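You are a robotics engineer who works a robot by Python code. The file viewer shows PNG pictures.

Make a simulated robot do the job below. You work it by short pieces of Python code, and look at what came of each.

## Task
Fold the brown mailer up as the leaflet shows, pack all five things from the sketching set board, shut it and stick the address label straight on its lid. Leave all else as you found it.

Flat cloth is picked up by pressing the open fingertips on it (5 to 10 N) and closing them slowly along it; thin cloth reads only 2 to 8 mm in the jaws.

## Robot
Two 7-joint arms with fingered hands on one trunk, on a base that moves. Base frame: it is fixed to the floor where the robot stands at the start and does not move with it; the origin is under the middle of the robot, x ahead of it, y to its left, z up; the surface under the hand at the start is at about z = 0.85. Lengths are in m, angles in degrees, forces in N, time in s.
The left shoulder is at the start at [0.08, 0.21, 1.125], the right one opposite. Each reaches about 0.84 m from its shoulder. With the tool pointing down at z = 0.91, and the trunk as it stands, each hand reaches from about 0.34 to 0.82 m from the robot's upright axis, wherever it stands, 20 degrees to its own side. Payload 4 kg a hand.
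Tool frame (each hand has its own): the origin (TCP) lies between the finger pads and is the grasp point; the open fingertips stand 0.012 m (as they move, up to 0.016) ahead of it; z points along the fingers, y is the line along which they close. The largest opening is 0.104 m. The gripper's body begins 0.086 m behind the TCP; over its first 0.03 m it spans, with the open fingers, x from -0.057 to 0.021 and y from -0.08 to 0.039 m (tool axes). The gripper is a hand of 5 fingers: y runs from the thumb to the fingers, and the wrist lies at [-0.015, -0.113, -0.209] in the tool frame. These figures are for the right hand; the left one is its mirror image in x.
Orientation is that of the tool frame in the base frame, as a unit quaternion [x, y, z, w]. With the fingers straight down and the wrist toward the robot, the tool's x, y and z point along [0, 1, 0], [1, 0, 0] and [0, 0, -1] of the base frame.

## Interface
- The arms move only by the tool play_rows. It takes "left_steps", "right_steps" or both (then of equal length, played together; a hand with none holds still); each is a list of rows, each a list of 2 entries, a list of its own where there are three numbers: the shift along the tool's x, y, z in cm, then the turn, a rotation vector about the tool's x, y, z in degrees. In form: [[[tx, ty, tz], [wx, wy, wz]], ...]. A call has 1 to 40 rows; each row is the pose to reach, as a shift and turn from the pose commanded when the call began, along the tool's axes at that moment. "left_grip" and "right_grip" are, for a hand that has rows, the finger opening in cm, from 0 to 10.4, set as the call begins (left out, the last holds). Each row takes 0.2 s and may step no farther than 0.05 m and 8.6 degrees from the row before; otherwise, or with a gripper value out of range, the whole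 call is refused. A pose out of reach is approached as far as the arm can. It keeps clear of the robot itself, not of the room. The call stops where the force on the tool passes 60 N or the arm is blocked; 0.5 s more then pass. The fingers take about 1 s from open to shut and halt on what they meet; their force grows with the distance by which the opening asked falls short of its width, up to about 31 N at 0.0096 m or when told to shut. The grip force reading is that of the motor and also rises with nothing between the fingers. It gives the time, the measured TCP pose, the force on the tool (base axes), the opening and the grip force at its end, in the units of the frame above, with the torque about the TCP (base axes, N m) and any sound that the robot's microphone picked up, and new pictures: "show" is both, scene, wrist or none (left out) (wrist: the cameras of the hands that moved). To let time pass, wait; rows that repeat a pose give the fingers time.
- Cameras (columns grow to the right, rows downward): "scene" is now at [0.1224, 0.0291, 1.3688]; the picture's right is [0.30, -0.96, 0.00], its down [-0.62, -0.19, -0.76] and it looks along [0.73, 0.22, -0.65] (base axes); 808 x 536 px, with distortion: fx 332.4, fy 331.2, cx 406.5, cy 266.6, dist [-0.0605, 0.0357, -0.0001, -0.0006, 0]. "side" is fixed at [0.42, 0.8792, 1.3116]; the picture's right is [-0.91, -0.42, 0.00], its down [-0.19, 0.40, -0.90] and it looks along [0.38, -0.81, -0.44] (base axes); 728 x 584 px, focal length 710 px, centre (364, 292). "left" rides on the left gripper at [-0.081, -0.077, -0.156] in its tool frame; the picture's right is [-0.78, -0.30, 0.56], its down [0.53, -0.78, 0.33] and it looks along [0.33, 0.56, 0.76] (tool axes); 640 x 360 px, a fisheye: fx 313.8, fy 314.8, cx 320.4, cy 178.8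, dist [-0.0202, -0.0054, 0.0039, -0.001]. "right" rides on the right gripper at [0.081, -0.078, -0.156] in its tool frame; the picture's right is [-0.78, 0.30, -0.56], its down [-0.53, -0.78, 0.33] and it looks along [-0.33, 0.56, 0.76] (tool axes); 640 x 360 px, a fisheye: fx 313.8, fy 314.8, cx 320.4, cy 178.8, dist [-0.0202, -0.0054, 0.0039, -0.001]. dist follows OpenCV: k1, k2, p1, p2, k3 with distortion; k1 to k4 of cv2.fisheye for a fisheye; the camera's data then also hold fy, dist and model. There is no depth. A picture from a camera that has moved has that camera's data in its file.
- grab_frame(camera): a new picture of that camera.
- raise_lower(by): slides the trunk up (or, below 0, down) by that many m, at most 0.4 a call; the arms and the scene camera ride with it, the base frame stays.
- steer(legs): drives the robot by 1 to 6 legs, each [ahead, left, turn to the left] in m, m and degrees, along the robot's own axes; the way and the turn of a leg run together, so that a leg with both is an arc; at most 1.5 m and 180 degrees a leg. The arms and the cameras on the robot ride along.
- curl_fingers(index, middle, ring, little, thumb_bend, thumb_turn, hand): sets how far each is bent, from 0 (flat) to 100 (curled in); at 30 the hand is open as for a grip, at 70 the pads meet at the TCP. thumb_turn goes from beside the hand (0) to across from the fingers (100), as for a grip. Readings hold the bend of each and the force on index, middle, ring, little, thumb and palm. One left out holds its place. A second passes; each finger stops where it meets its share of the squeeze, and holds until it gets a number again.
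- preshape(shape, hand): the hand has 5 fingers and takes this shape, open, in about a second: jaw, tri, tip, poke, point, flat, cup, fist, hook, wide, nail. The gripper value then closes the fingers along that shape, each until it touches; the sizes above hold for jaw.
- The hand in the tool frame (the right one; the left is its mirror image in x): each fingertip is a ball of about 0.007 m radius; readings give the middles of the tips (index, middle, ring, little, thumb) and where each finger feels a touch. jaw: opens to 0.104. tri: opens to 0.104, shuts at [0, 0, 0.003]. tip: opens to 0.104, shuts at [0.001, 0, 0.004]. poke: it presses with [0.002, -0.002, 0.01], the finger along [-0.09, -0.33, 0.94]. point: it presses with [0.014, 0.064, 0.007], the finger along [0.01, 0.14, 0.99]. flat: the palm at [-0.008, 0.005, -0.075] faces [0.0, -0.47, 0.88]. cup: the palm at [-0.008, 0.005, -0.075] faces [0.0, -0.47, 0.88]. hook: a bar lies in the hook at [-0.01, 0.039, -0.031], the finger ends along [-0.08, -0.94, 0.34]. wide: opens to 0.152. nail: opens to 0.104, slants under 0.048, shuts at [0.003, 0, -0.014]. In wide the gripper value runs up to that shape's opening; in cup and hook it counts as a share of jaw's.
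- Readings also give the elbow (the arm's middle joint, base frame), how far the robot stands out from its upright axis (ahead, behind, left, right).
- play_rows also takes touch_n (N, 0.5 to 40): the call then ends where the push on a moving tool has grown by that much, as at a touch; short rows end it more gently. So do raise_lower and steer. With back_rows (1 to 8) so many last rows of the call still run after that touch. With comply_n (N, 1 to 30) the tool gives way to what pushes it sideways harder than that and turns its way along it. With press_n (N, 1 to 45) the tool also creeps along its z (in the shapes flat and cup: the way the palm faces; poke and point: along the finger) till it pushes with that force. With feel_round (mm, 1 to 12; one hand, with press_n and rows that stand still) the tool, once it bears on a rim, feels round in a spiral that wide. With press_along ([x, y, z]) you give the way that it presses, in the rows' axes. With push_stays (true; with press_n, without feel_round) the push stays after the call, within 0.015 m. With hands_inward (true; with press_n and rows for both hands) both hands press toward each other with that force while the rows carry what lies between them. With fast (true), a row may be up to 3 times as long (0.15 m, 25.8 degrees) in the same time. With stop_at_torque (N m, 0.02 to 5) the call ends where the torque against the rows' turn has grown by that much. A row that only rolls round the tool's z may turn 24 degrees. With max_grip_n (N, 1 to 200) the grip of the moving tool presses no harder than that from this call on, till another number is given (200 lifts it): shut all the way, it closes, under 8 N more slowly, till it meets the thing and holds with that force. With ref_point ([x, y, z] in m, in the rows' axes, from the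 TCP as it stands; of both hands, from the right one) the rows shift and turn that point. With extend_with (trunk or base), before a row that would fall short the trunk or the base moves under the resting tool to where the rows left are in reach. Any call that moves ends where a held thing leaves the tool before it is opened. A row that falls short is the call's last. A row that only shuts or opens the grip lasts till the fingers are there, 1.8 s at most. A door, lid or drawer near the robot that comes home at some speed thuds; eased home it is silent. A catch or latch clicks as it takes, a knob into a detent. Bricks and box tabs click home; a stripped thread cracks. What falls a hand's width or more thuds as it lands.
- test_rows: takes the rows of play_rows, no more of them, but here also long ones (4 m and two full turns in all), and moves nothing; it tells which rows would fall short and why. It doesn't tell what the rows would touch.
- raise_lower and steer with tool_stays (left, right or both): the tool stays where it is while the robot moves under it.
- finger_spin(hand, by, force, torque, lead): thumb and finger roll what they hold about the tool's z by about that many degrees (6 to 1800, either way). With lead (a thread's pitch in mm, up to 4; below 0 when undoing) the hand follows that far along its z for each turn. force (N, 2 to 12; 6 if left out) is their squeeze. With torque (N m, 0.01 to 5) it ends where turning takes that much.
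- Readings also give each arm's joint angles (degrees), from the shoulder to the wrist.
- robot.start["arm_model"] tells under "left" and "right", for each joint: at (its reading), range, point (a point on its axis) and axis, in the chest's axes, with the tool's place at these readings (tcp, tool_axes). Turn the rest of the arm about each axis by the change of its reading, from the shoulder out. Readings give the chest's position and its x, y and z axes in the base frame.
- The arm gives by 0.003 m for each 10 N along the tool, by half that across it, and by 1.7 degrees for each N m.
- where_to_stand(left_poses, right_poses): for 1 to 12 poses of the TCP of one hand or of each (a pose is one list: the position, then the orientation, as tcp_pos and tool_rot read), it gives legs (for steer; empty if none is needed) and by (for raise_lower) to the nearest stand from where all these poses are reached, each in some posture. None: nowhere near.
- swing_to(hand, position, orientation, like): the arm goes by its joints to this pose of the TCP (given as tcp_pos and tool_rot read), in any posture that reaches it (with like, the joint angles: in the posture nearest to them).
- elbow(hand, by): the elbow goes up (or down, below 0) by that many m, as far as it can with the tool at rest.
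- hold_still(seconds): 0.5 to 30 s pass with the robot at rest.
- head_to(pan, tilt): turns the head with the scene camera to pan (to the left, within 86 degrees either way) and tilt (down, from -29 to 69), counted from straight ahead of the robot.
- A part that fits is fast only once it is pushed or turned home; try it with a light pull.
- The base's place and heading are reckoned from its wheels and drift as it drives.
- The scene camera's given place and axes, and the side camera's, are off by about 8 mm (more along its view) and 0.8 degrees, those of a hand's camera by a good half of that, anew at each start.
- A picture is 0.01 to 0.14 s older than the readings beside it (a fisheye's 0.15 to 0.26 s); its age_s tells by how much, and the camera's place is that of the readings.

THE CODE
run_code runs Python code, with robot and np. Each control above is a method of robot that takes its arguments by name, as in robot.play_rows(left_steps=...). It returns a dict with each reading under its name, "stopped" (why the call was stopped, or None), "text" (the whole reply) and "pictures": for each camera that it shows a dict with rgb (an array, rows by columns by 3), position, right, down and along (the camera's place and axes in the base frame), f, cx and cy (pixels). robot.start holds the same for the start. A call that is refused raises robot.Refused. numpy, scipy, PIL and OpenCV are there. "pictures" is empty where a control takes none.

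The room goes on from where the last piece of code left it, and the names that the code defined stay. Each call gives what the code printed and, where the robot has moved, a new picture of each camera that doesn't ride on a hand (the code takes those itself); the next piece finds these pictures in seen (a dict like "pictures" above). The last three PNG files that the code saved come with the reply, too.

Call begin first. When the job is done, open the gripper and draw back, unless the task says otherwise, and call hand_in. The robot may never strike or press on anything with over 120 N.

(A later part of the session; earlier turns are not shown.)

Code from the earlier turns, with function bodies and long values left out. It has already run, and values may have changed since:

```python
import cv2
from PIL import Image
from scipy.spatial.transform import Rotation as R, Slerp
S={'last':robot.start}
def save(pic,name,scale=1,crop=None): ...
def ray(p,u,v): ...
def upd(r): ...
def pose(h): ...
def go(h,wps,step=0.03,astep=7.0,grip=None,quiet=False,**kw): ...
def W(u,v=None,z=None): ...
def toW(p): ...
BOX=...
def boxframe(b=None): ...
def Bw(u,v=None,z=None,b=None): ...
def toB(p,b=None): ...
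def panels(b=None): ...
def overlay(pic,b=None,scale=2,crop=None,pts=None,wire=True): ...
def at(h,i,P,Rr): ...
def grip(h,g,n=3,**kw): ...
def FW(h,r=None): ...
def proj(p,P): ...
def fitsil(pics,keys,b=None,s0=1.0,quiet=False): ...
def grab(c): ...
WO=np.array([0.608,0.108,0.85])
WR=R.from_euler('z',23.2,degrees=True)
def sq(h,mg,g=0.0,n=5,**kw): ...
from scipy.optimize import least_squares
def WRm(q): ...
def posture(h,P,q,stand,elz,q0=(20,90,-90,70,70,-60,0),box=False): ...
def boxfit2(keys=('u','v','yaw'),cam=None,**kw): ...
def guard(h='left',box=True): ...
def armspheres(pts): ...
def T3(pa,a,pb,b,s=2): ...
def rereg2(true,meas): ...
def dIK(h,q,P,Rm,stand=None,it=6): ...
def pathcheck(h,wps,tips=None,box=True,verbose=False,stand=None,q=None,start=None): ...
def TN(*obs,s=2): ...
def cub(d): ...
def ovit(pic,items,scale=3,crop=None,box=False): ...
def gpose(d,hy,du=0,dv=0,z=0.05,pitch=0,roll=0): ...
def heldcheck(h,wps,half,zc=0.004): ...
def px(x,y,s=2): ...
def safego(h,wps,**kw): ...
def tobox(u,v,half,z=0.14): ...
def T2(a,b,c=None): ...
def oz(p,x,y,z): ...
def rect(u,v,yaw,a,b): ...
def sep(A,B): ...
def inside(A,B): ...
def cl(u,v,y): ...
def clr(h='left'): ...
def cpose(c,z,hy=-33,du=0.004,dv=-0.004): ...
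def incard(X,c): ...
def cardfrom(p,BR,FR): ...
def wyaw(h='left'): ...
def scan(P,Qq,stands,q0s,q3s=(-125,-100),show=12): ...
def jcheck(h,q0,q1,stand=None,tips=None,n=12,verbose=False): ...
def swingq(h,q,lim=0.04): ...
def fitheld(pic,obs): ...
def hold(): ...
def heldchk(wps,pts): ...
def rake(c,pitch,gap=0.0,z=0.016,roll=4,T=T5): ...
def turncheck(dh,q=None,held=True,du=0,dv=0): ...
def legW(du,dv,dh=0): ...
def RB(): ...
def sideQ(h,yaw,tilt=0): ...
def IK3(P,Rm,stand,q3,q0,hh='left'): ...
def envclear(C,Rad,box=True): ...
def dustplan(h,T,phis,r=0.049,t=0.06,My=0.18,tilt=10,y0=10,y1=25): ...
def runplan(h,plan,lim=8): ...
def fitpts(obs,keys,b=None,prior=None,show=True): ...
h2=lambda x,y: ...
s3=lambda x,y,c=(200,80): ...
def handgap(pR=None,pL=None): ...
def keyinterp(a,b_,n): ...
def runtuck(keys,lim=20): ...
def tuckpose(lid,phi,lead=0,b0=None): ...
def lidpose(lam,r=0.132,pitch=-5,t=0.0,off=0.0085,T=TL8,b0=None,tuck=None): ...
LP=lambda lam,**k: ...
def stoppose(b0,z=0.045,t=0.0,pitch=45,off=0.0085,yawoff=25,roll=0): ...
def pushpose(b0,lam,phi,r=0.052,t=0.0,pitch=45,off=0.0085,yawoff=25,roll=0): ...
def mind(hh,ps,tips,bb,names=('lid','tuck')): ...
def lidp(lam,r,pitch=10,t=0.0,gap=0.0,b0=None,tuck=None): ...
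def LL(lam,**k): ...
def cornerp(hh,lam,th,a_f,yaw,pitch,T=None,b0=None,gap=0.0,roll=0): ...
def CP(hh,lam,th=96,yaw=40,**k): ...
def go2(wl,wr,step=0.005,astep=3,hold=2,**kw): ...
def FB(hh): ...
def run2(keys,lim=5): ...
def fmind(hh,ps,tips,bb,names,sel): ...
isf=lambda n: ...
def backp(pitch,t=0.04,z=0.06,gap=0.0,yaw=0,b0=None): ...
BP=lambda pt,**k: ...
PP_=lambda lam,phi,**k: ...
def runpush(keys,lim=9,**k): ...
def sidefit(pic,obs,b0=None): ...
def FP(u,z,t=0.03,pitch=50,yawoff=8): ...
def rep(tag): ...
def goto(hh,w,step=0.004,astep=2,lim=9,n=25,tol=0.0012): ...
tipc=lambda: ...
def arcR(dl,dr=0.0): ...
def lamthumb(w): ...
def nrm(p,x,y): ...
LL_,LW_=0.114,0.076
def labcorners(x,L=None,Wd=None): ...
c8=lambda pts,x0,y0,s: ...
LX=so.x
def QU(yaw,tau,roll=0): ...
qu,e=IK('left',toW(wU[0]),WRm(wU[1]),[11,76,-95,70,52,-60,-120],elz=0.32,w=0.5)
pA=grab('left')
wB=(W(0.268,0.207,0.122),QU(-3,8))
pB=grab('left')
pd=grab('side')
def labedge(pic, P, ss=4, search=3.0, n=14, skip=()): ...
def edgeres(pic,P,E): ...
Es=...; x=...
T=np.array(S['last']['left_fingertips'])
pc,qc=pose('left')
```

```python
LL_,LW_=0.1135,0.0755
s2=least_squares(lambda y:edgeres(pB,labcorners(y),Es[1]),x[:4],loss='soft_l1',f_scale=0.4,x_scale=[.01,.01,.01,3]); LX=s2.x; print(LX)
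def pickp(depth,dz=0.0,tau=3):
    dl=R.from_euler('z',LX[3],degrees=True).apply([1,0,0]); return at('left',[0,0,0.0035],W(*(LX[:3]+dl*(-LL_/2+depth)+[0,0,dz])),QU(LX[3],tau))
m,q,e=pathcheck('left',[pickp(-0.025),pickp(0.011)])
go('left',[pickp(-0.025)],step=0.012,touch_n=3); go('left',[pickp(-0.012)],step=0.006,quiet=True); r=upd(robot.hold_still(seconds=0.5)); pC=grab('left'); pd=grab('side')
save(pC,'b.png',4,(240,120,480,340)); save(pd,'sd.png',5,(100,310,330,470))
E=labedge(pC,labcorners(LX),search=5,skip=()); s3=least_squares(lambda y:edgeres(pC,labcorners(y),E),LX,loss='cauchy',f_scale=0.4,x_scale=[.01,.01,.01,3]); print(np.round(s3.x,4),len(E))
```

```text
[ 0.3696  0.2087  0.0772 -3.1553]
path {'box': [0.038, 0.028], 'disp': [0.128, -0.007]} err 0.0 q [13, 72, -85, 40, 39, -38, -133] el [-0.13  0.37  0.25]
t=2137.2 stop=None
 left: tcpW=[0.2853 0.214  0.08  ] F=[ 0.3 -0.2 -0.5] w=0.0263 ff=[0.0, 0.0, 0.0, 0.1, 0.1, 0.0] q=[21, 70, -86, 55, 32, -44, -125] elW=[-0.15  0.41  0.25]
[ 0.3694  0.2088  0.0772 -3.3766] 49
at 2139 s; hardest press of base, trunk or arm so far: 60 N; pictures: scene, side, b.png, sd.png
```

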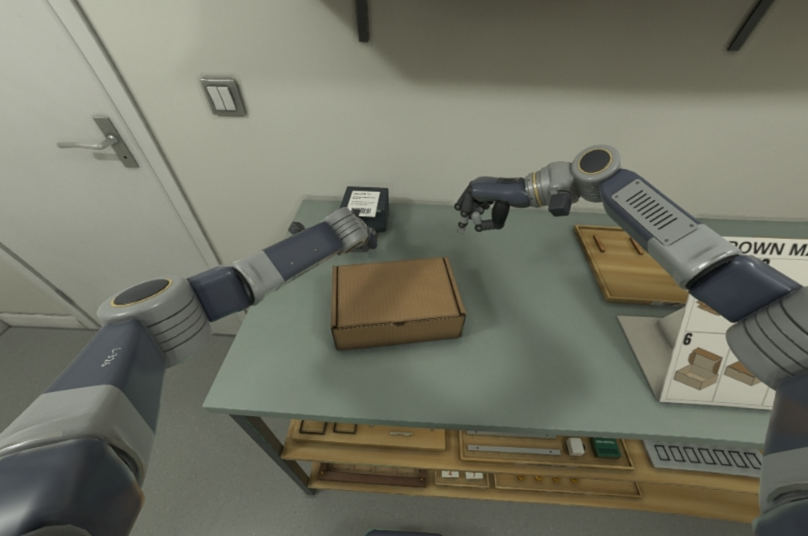

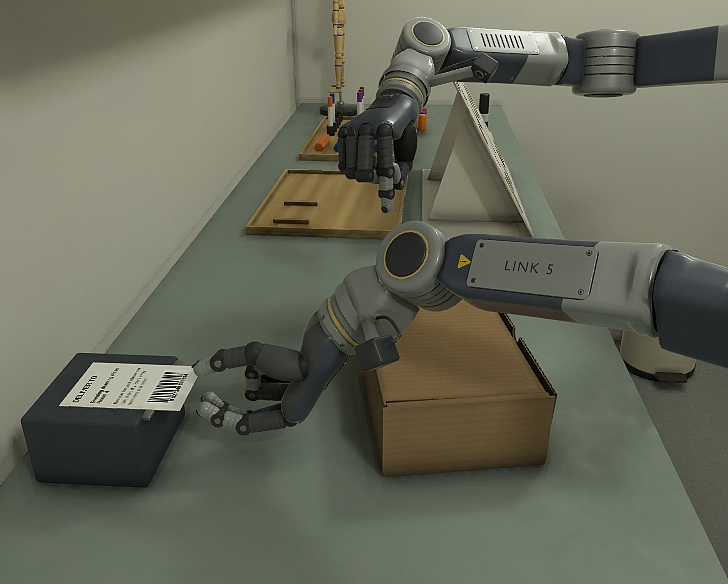

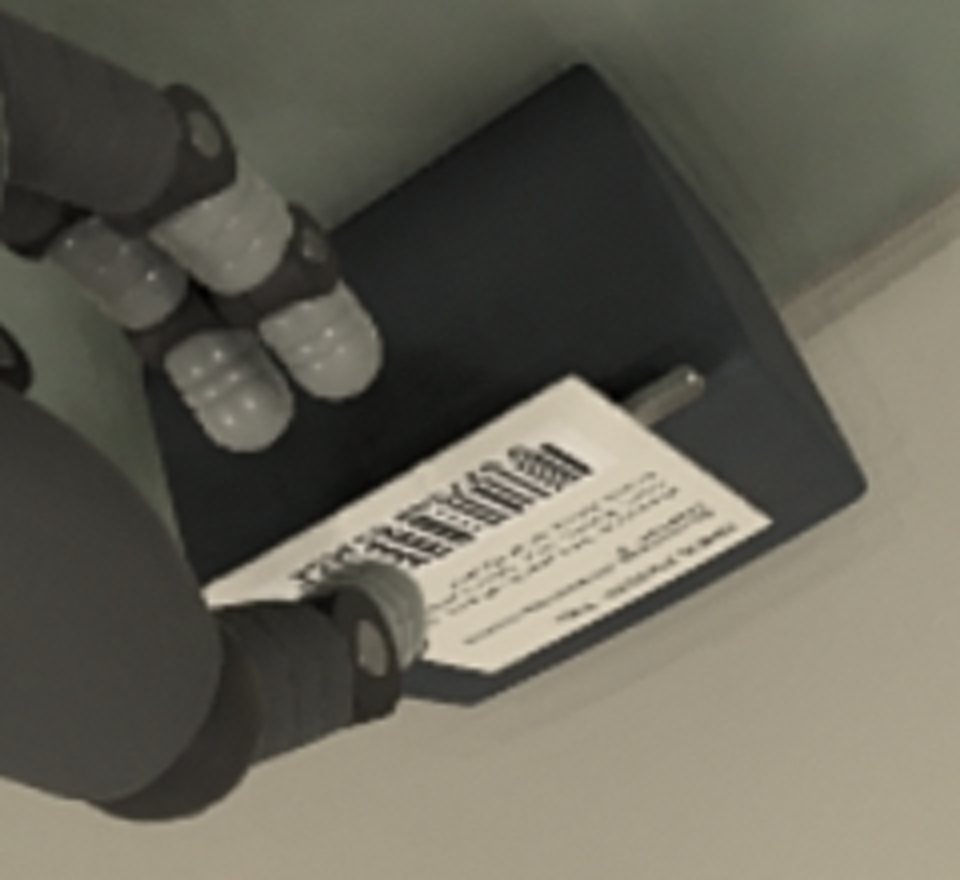

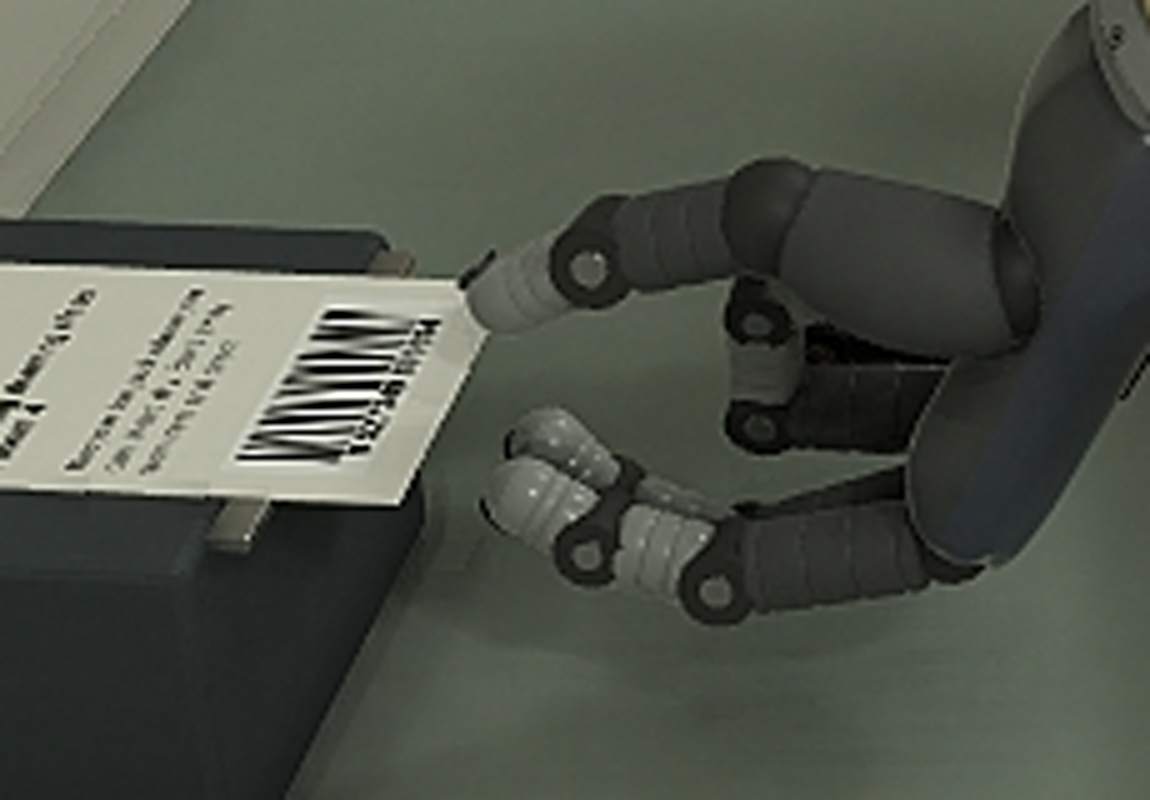

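```python
go('left',[pickp(0.012,dz=-0.0005)],step=0.005,touch_n=2.5)
r=grip('left',1.0,n=4); pd=grab('side'); save(pd,'sd0.png',5,(50,310,280,470))
r=sq('left',7,0.0,10); r=upd(robot.hold_still(seconds=1.0)); print(r['left_finger forces'],r['left_fingertips'],r.get('left_touch'),FW('left'))
pC=grab('left'); pd=grab('side'); save(pC,'b.png',4,(240,120,480,340)); save(pd,'sd.png',5,(50,310,280,470))
```

```text
t=2140.1 stop=None
 left: tcpW=[0.3229 0.211  0.0755] F=[ 0.1  0.1 -0.1] w=0.0263 ff=[0.0, 0.0, 0.0, 0.0, 0.1, 0.1] q=[13, 71, -84, 40, 38, -38, -133] elW=[-0.13  0.37  0.25]
7 0.0001 0.012 [3.0, 2.7, 0.1, 0.0, 5.6, 0.0] [0.1  0.04 0.04] None
[2.8, 2.5, 0.1, 0.0, 5.3, 0.0] [[-0.0091, 0.0049, 0.0043], [0.0103, 0.0056, 0.0042], [0.0249, -0.004, -0.0657], [0.0369, -0.0053, -0.0716], [0.0001, -0.0069, 0.0022]] [[-0.008, -0.0013, 0.0027], [0.0085, -0.0001, 0.0026], None, None, [0.0005, -0.0009, 0.0027]] [-0.04 -0.08  0.27]
at 2145 s; hardest press of base, trunk or arm so far: 60 N; pictures: scene, side, sd0.png, b.png, sd.png
```

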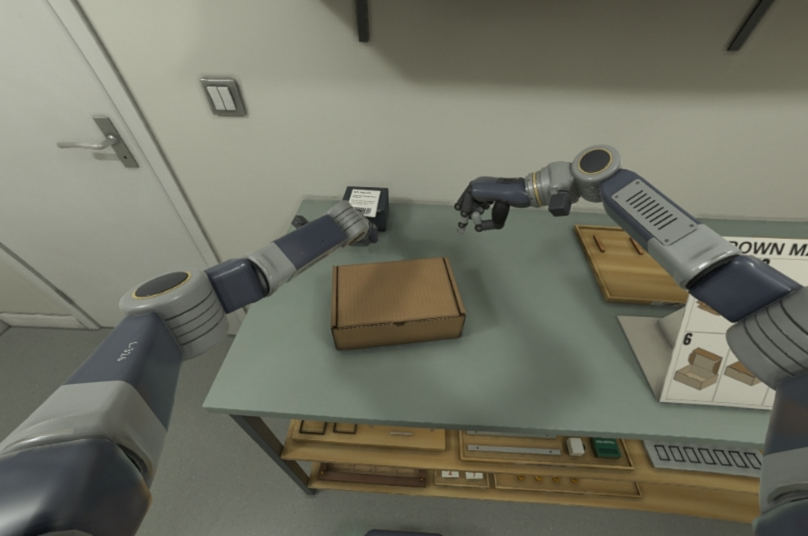

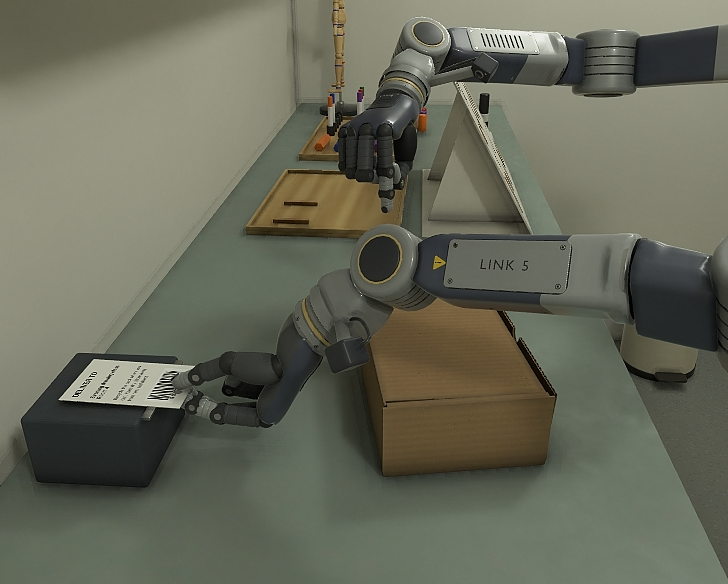

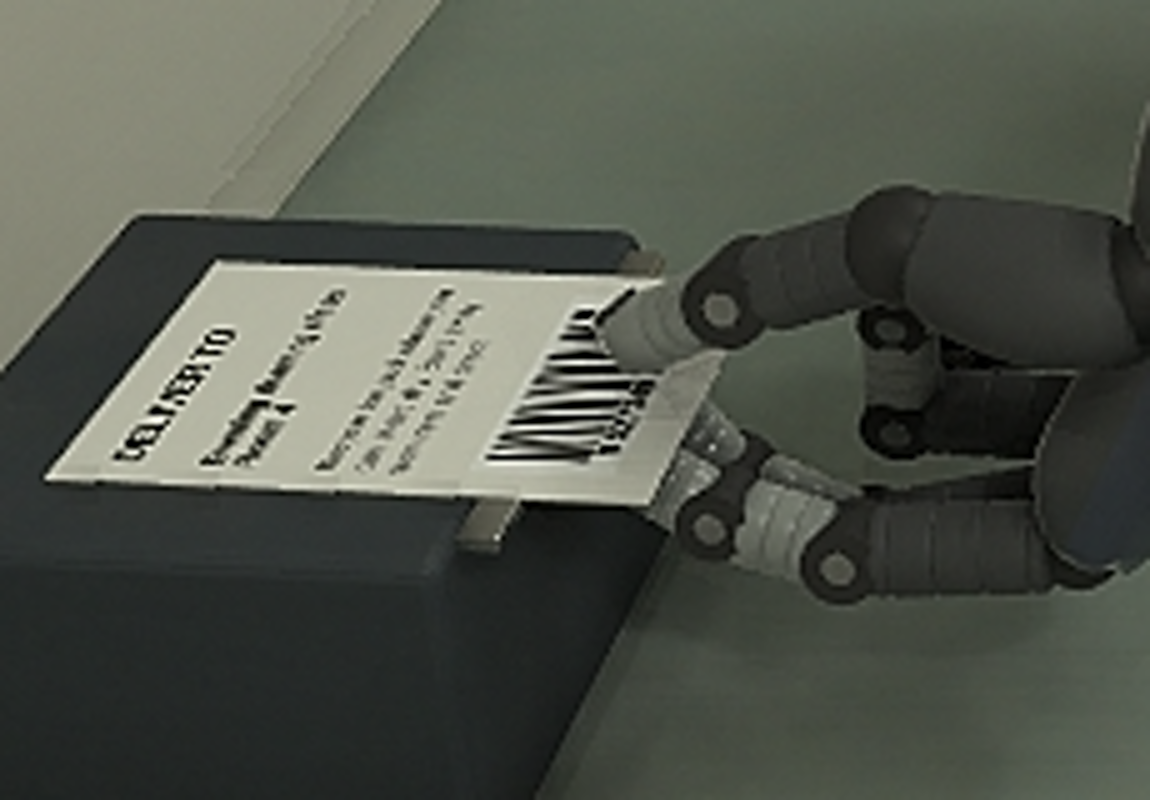

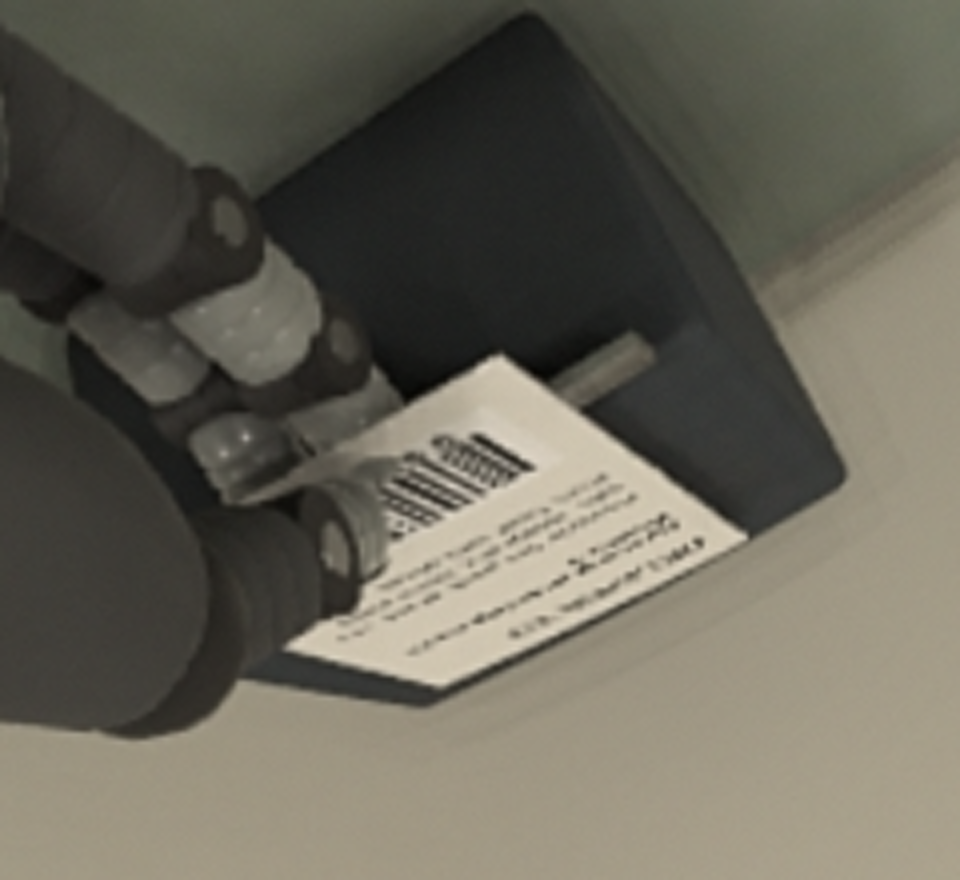

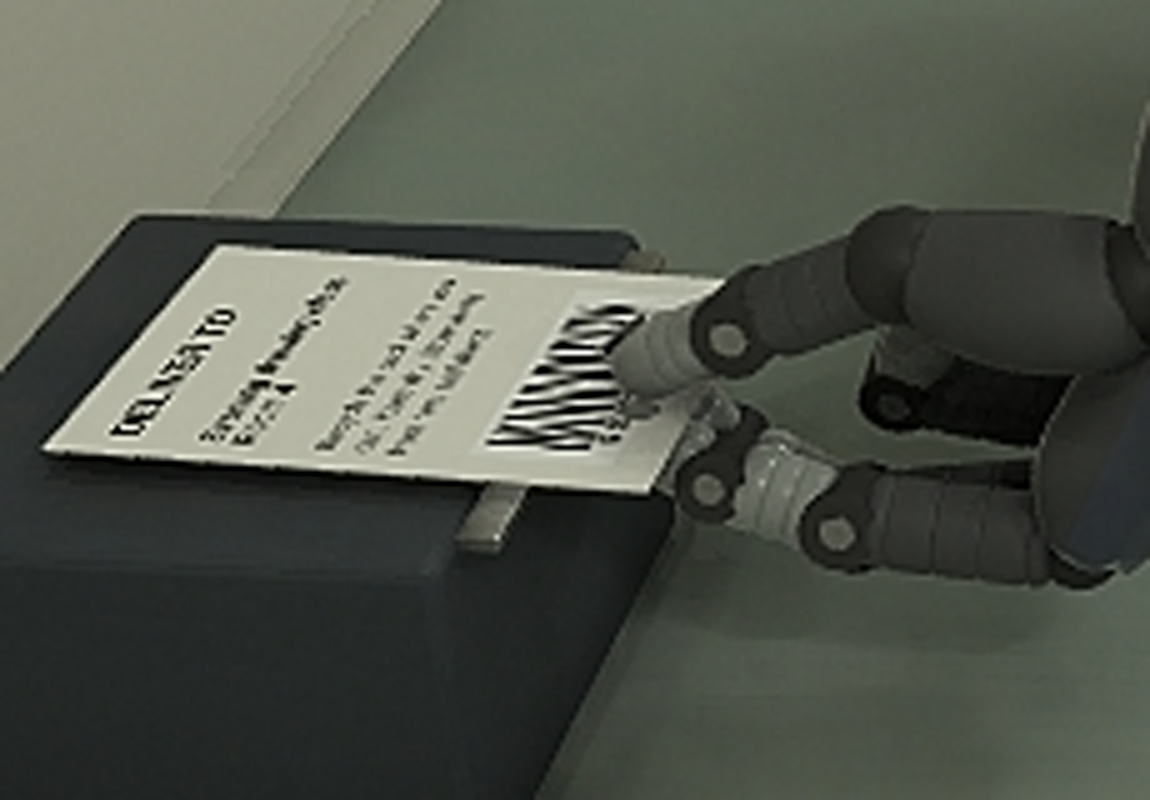

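```python
pc,qc=pose('left'); r=go('left',[(pc+WR.apply([-0.004,0,0.02]),qc)],step=0.005); 
wH=at('left',[0,0,0.0035],Bw(-0.037,-0.019,0.165),QU(BOX['yaw'],20))
wps=[(W(0.29,0.21,0.15),QU(-3,8)),(W(0.16,0.17,0.18),QU(2,14)),wH]
print(handgap(pL=wps[1]),handgap(pL=wH))
safego('left',wps,lim=0.012,step=0.015,astep=3); r=upd(robot.hold_still(seconds=0.7)); print(r['left_finger forces'],handgap())
pl=grab('left'); pr=grab('right'); ps=grab('scene'); pd=grab('side')
pc,qc=pose('left'); cen=toW(pc+qc.apply([0,-0.001,0.0027+LL_/2-0.012])); y0=np.array([*cen,BOX['yaw'],16,0])
Image.fromarray(overlay(pl,scale=2,pts=labcorners(y0))).save('l.png'); Image.fromarray(overlay(pr,scale=2,pts=labcorners(y0))).save('r.png')
```

```text
t=2146.7 stop=None
 left: tcpW=[0.3168 0.2113 0.0979] F=[ 0.6 -0.   0.3] w=0.0001 ff=[2.8, 2.6, 0.0, 0.1, 5.2, 0.0] q=[16, 73, -84, 45, 38, -41, -132] elW=[-0.13  0.39  0.26]
(0.124, 'little1', 'index3') (0.119, 'middle3', 'index3')
path {'box': [0.082, 0.061], 'disp': [0.159, 0.021]} err 0.0 q [9, 79, -81, 96, 47, -101, -91] el [-0.11  0.35  0.29]
 at [0.0299 0.0914 0.1648] [9, 80, -82, 96, 47, -101, -90]  
[2.6, 2.7, 0.0, 0.0, 5.2, 0.1] (0.12, 'middle3', 'index3')
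at 2153 s; hardest press of base, trunk or arm so far: 60 N; pictures: scene, side, l.png, r.png
```

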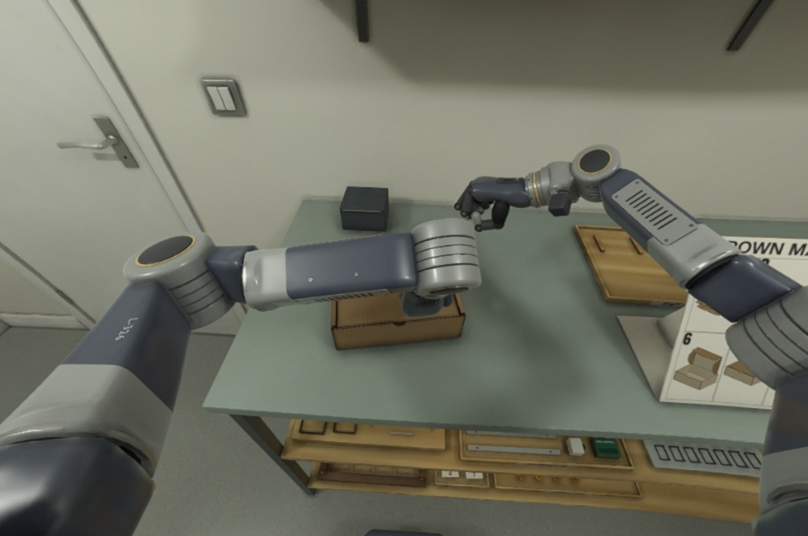

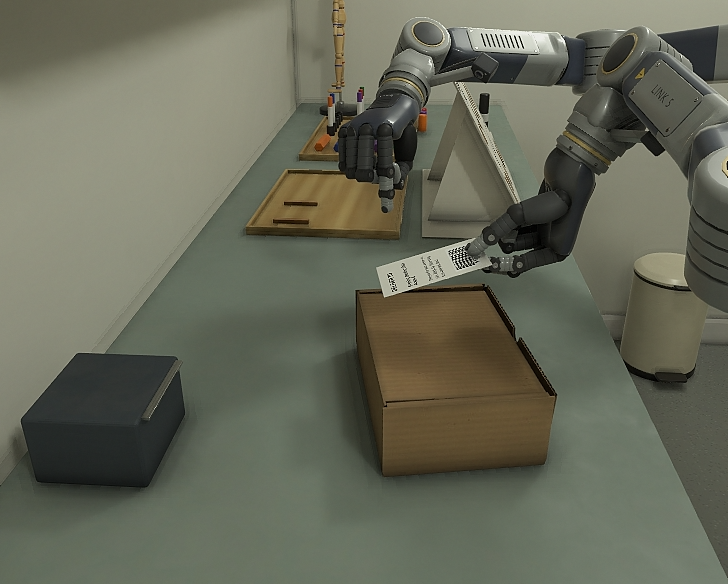

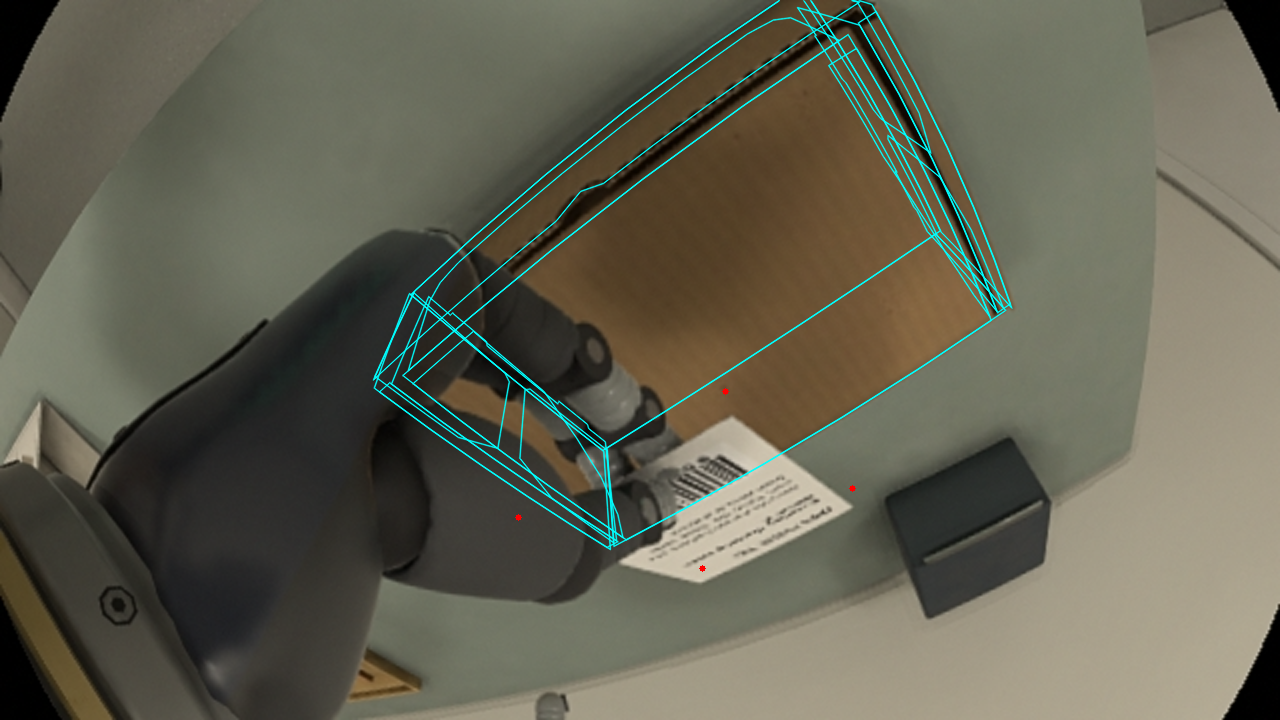

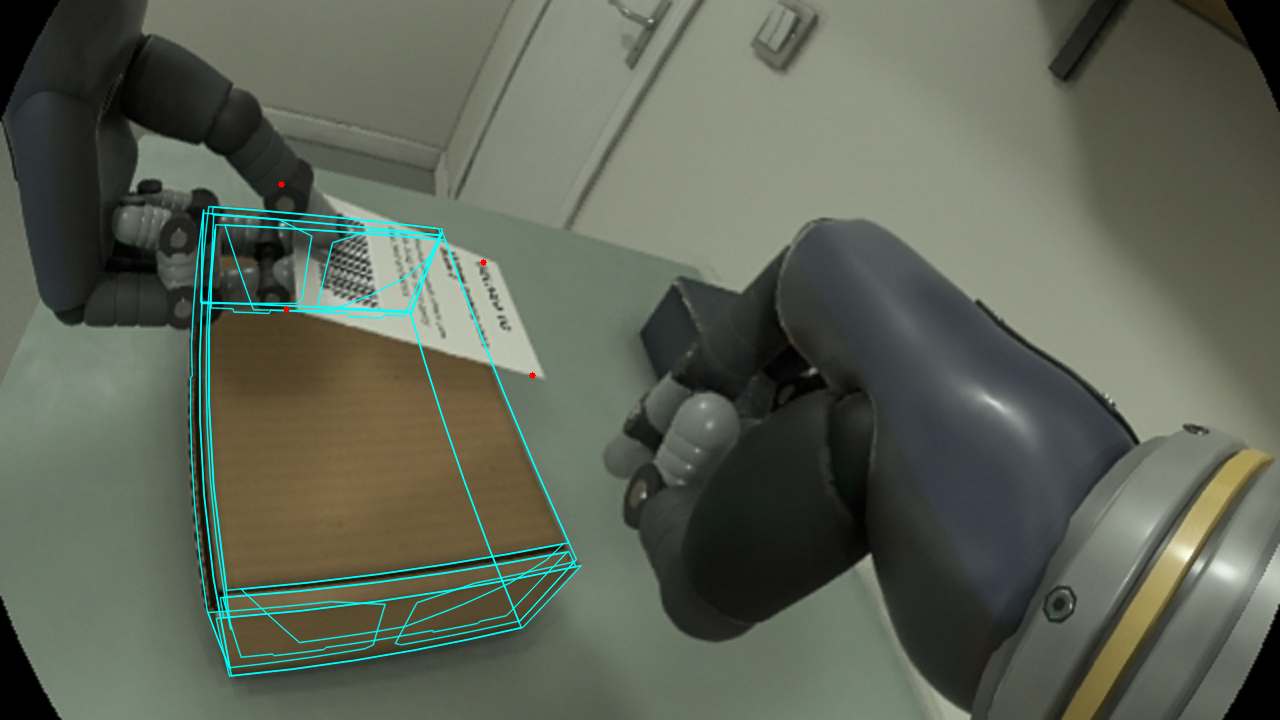

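```python
pl,pr,ps,pd=grab('left'),grab('right'),grab('scene'),grab('side')
def labov(pic,P,scale=2,crop=None,wire=True):
    a=overlay(pic,scale=scale,crop=crop,wire=wire); x0,y0_=(crop[0],crop[1]) if crop else (0,0)
    Pd=np.concatenate([np.linspace(P[i],P[(i+1)%4],8)[:-1] for i in range(4)])
    uv=(proj(pic,Pd)+0.5-[x0,y0_])*scale-0.5
    cv2.polylines(a,[np.round(uv*16).astype(np.int32)],True,(255,0,0),1,cv2.LINE_AA,4); return a
from scipy.optimize import least_squares
obs=[(pl,0,(731,416)),(pl,3,(853,507)),(pl,2,(700,583)),(pr,0,(325,196)),(pr,1,(295,312)),(pr,2,(545,378)),(pr,3,(497,262))]
def rs(x):
    P=labcorners(x); return np.concatenate([proj(p,P[i])[0]-((np.array(uv)+0.5)/2-0.5) for p,i,uv in obs])
s=least_squares(rs,y0,x_scale=[.001,.001,.001,1,1,1]); print(np.round(s.x,4),np.round(s.fun,1)); y1=s.x
P=labcorners(y1)
save(labov(pl,P),'a'); save(labov(pr,P),'b'); save(np.hstack([labov(ps,P,3,(250,130,530,370)),labov(pd,P,3,(220,200,500,440))]),'c')
```

```text
[ 0.0823  0.0944  0.1504  5.4879 15.0176  1.0907] [  2.9  -0.4  -1.1   0.9   0.3  -1.4 -12.3  -4.7   4.3   1.6   2.8   2.1   3.5   2.3]
at 2153 s; hardest press of base, trunk or arm so far: 60 N; pictures: a.png, b.png, c.png
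```

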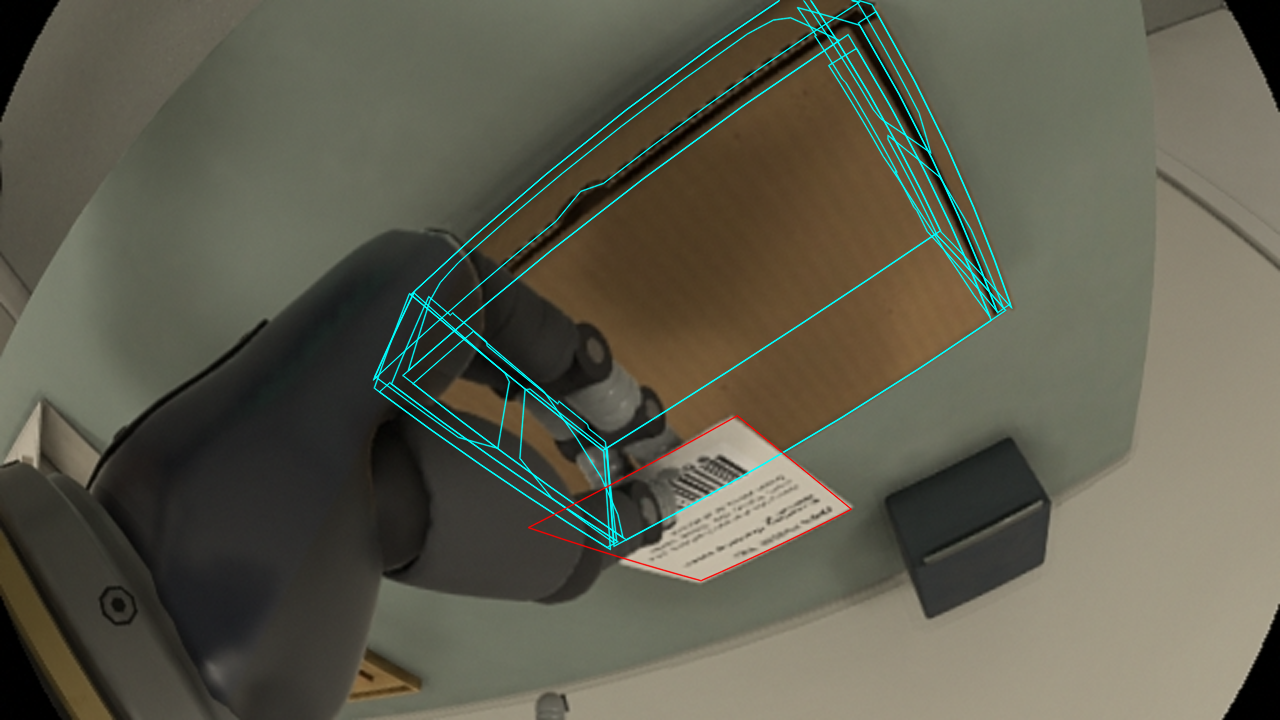

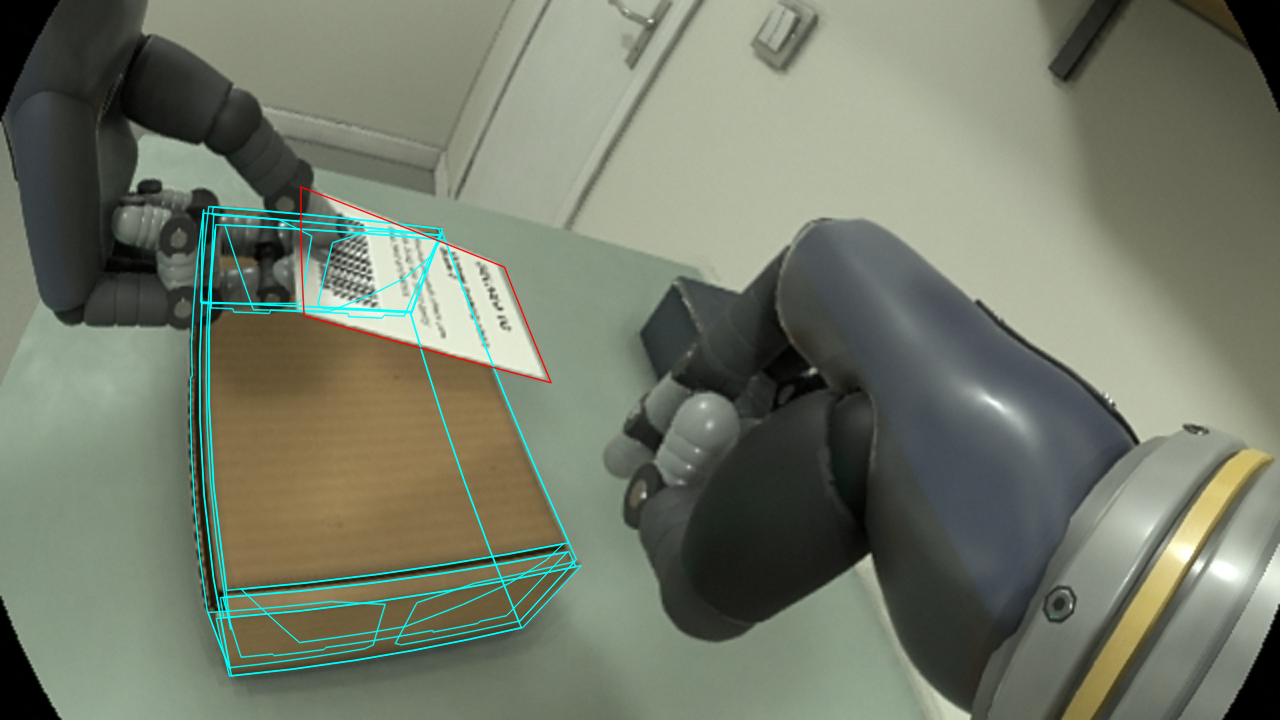

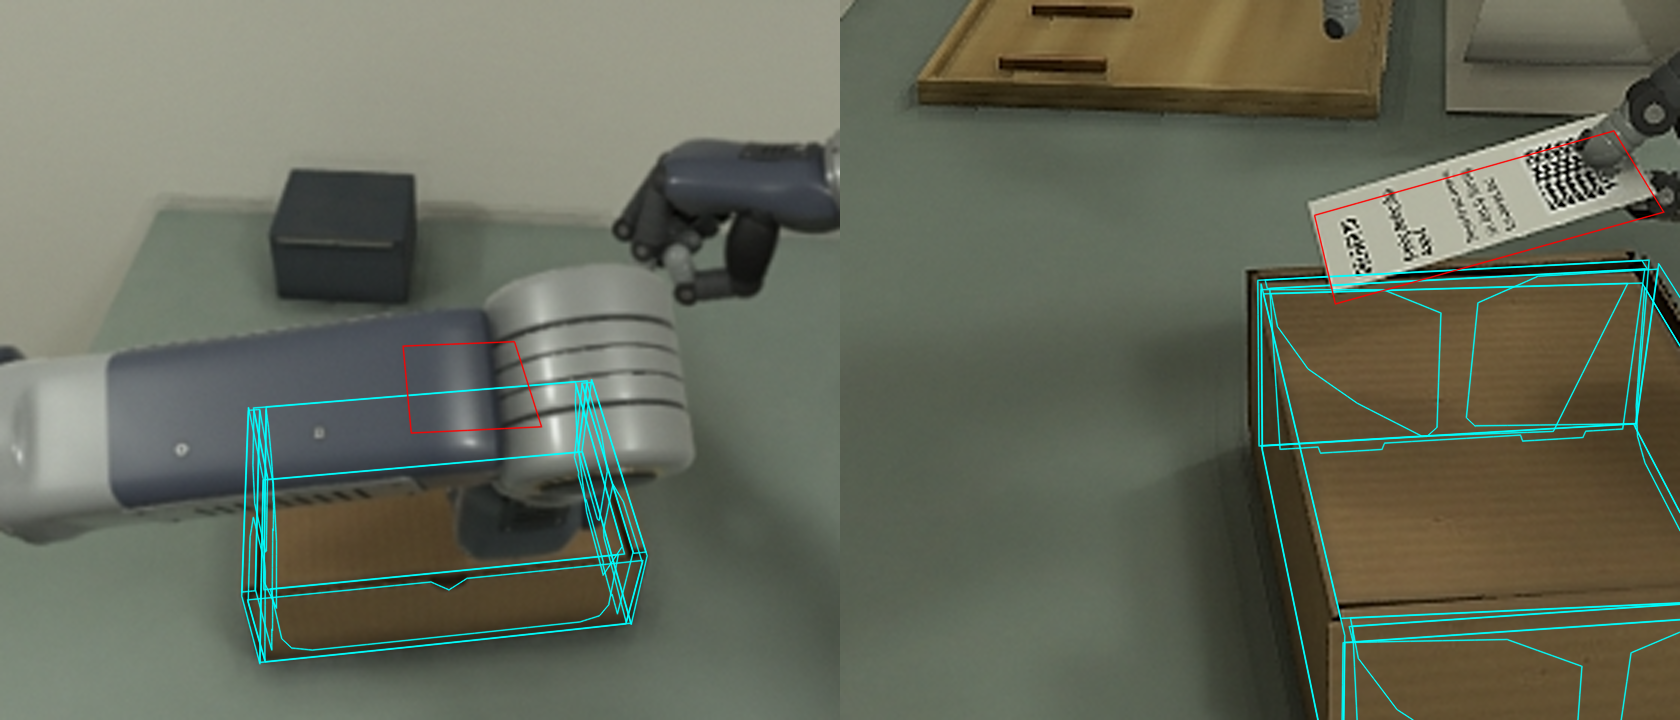

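```python
obs=[o for k,o in enumerate(obs) if k!=3]
s=least_squares(rs,y1,x_scale=[.001,.001,.001,1,1,1]); print(np.round(s.x,4),np.round(s.fun,1)); y1=s.x
def fitlab(pics,y,search=3.0,it=3,free=range(6)):
    y=np.array(y,float); free=list(free)
    for k in range(it):
        P=labcorners(y); EE=[labedge(p,P,search=search if k==0 else 2.0) for p in pics]
        def f(z):
            yy=y.copy(); yy[free]=z; P=labcorners(yy); return np.concatenate([edgeres(p,P,E) for p,E in zip(pics,EE) if len(E)])
        s=least_squares(f,y[free],x_scale=np.array([.001,.001,.001,1,1,1])[free],loss='soft_l1',f_scale=0.3); y[free]=s.x
    print('lab',np.round(y,4),'n',[[sum(1 for i,_ in E if i==k) for k in range(4)] for E in EE],'med',np.round(np.median(np.abs(s.fun)),2))
    return y,EE
y2,EE=fitlab([pl,pr],y1)
ya,_=fitlab([pl],y1); yb,_=fitlab([pr],y1)
P=labcorners(y2)
def labov2(pic,P,E,scale,crop):
    a=labov(pic,P,scale,crop,wire=False)
    for i,uv in E:
        q=(uv+0.5-np.array(crop[:2]))*scale-0.5; cv2.circle(a,(int(round(q[0])),int(round(q[1]))),2,(0,255,0),-1)
    return a
save(np.hstack([labov2(pl,P,EE[0],5,(270,180,440,310)),labov2(pr,P,EE[1],5,(125,80,295,210))]),'a')
```

```text
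[ 0.079   0.0944  0.1527  6.2649 15.1486  1.4924] [-0.4 -0.5 -0.7  0.5 -0.2 -1.3  0.6 -0.6  0.2 -0.3  0.6 -0.6]
lab [ 0.0789  0.0939  0.1528  5.4313 15.3674  0.3868] n [[6, 8, 14, 13], [8, 14, 14, 13]] med 0.58
lab [ 0.076   0.0955  0.1558  6.2621 15.7846  0.709 ] n [[6, 8, 14, 14]] med 0.08
lab [ 0.0782  0.093   0.1533  6.6199 15.9064  0.7954] n [[8, 14, 14, 13]] med 0.13
at 2153 s; hardest press of base, trunk or arm so far: 60 N; pictures: a.png
```

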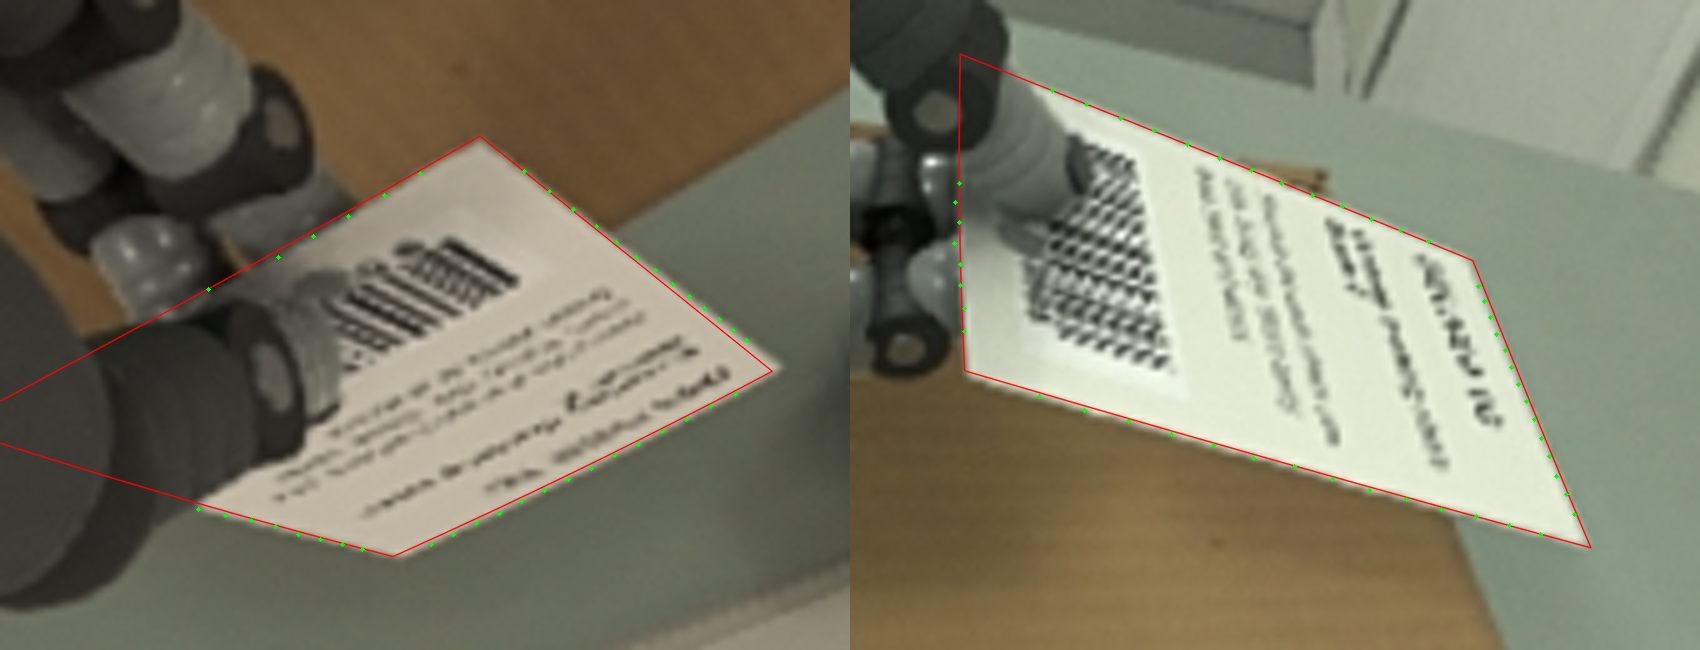

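```python
for ps_ in ([pl],[pr],[pl,pr]):
    b=dict(BOX); fitsil(ps_,['u','v','yaw'],b)
def tv(pic,z,c,hw=0.15,px=0.0004,yaw=None):
    # top view in box-aligned frame: up = +u_B, left = +v_B
    n=int(2*hw/px); a=(np.arange(n)-(n-1)/2)*px; U,V=np.meshgrid(-a,-a,indexing='ij')
    o,Rb=boxframe(None); Pb=np.stack([U.ravel()+c[0],V.ravel()+c[1],np.full(U.size,z)],1)
    Pw=WO+WR.apply(o+Rb.apply(Pb)); uv=proj(pic,Pw).astype(np.float32)
    return cv2.remap(pic['rgb'],uv[:,0].reshape(n,n),uv[:,1].reshape(n,n),cv2.INTER_CUBIC)
def gridded(a,hw=0.15,px=0.0004):
    a=a.copy(); n=a.shape[0]; f=lambda x:int(round((n-1)/2-x/px))
    for u in (-0.0815,0.0815): 
        for k in range(0,n,16): cv2.line(a,(k,f(u)),(k+5,f(u)),(0,255,255),1)
    for v in (-0.126,-0.112,0.112,0.126):
        for k in range(0,n,16): cv2.line(a,(f(v),k),(f(v),k+5),(0,255,255),1)
    return a
save(np.hstack([gridded(tv(pl,0.0755,(0,0))),gridded(tv(pr,0.0755,(0,0)))]),'a')
print({k:np.round([toB(p) for p in v],4).tolist() for k,v in panels().items() if k in('lid',)}); print(panels().keys())
```

```text
sil {'u': 0.066, 'v': 0.1175, 'yaw': 6.8}
sil {'u': 0.066, 'v': 0.1165, 'yaw': 7.2}
sil {'u': 0.0665, 'v': 0.117, 'yaw': 7.0}
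{'lid': [[0.08, -0.112, 0.0775], [-0.0749, -0.112, 0.0734], [-0.0749, 0.112, 0.0734], [0.08, 0.112, 0.0775]]}
dict_keys(['base', 'front', 'back', 'lid', 'tuck', 'eFL', 'eBL', 'dL', 'sL', 'tL', 'iL', 'eFR', 'eBR', 'dR', 'sR', 'tR', 'iR'])
at 2153 s; hardest press of base, trunk or arm so far: 60 N; pictures: a.png
```

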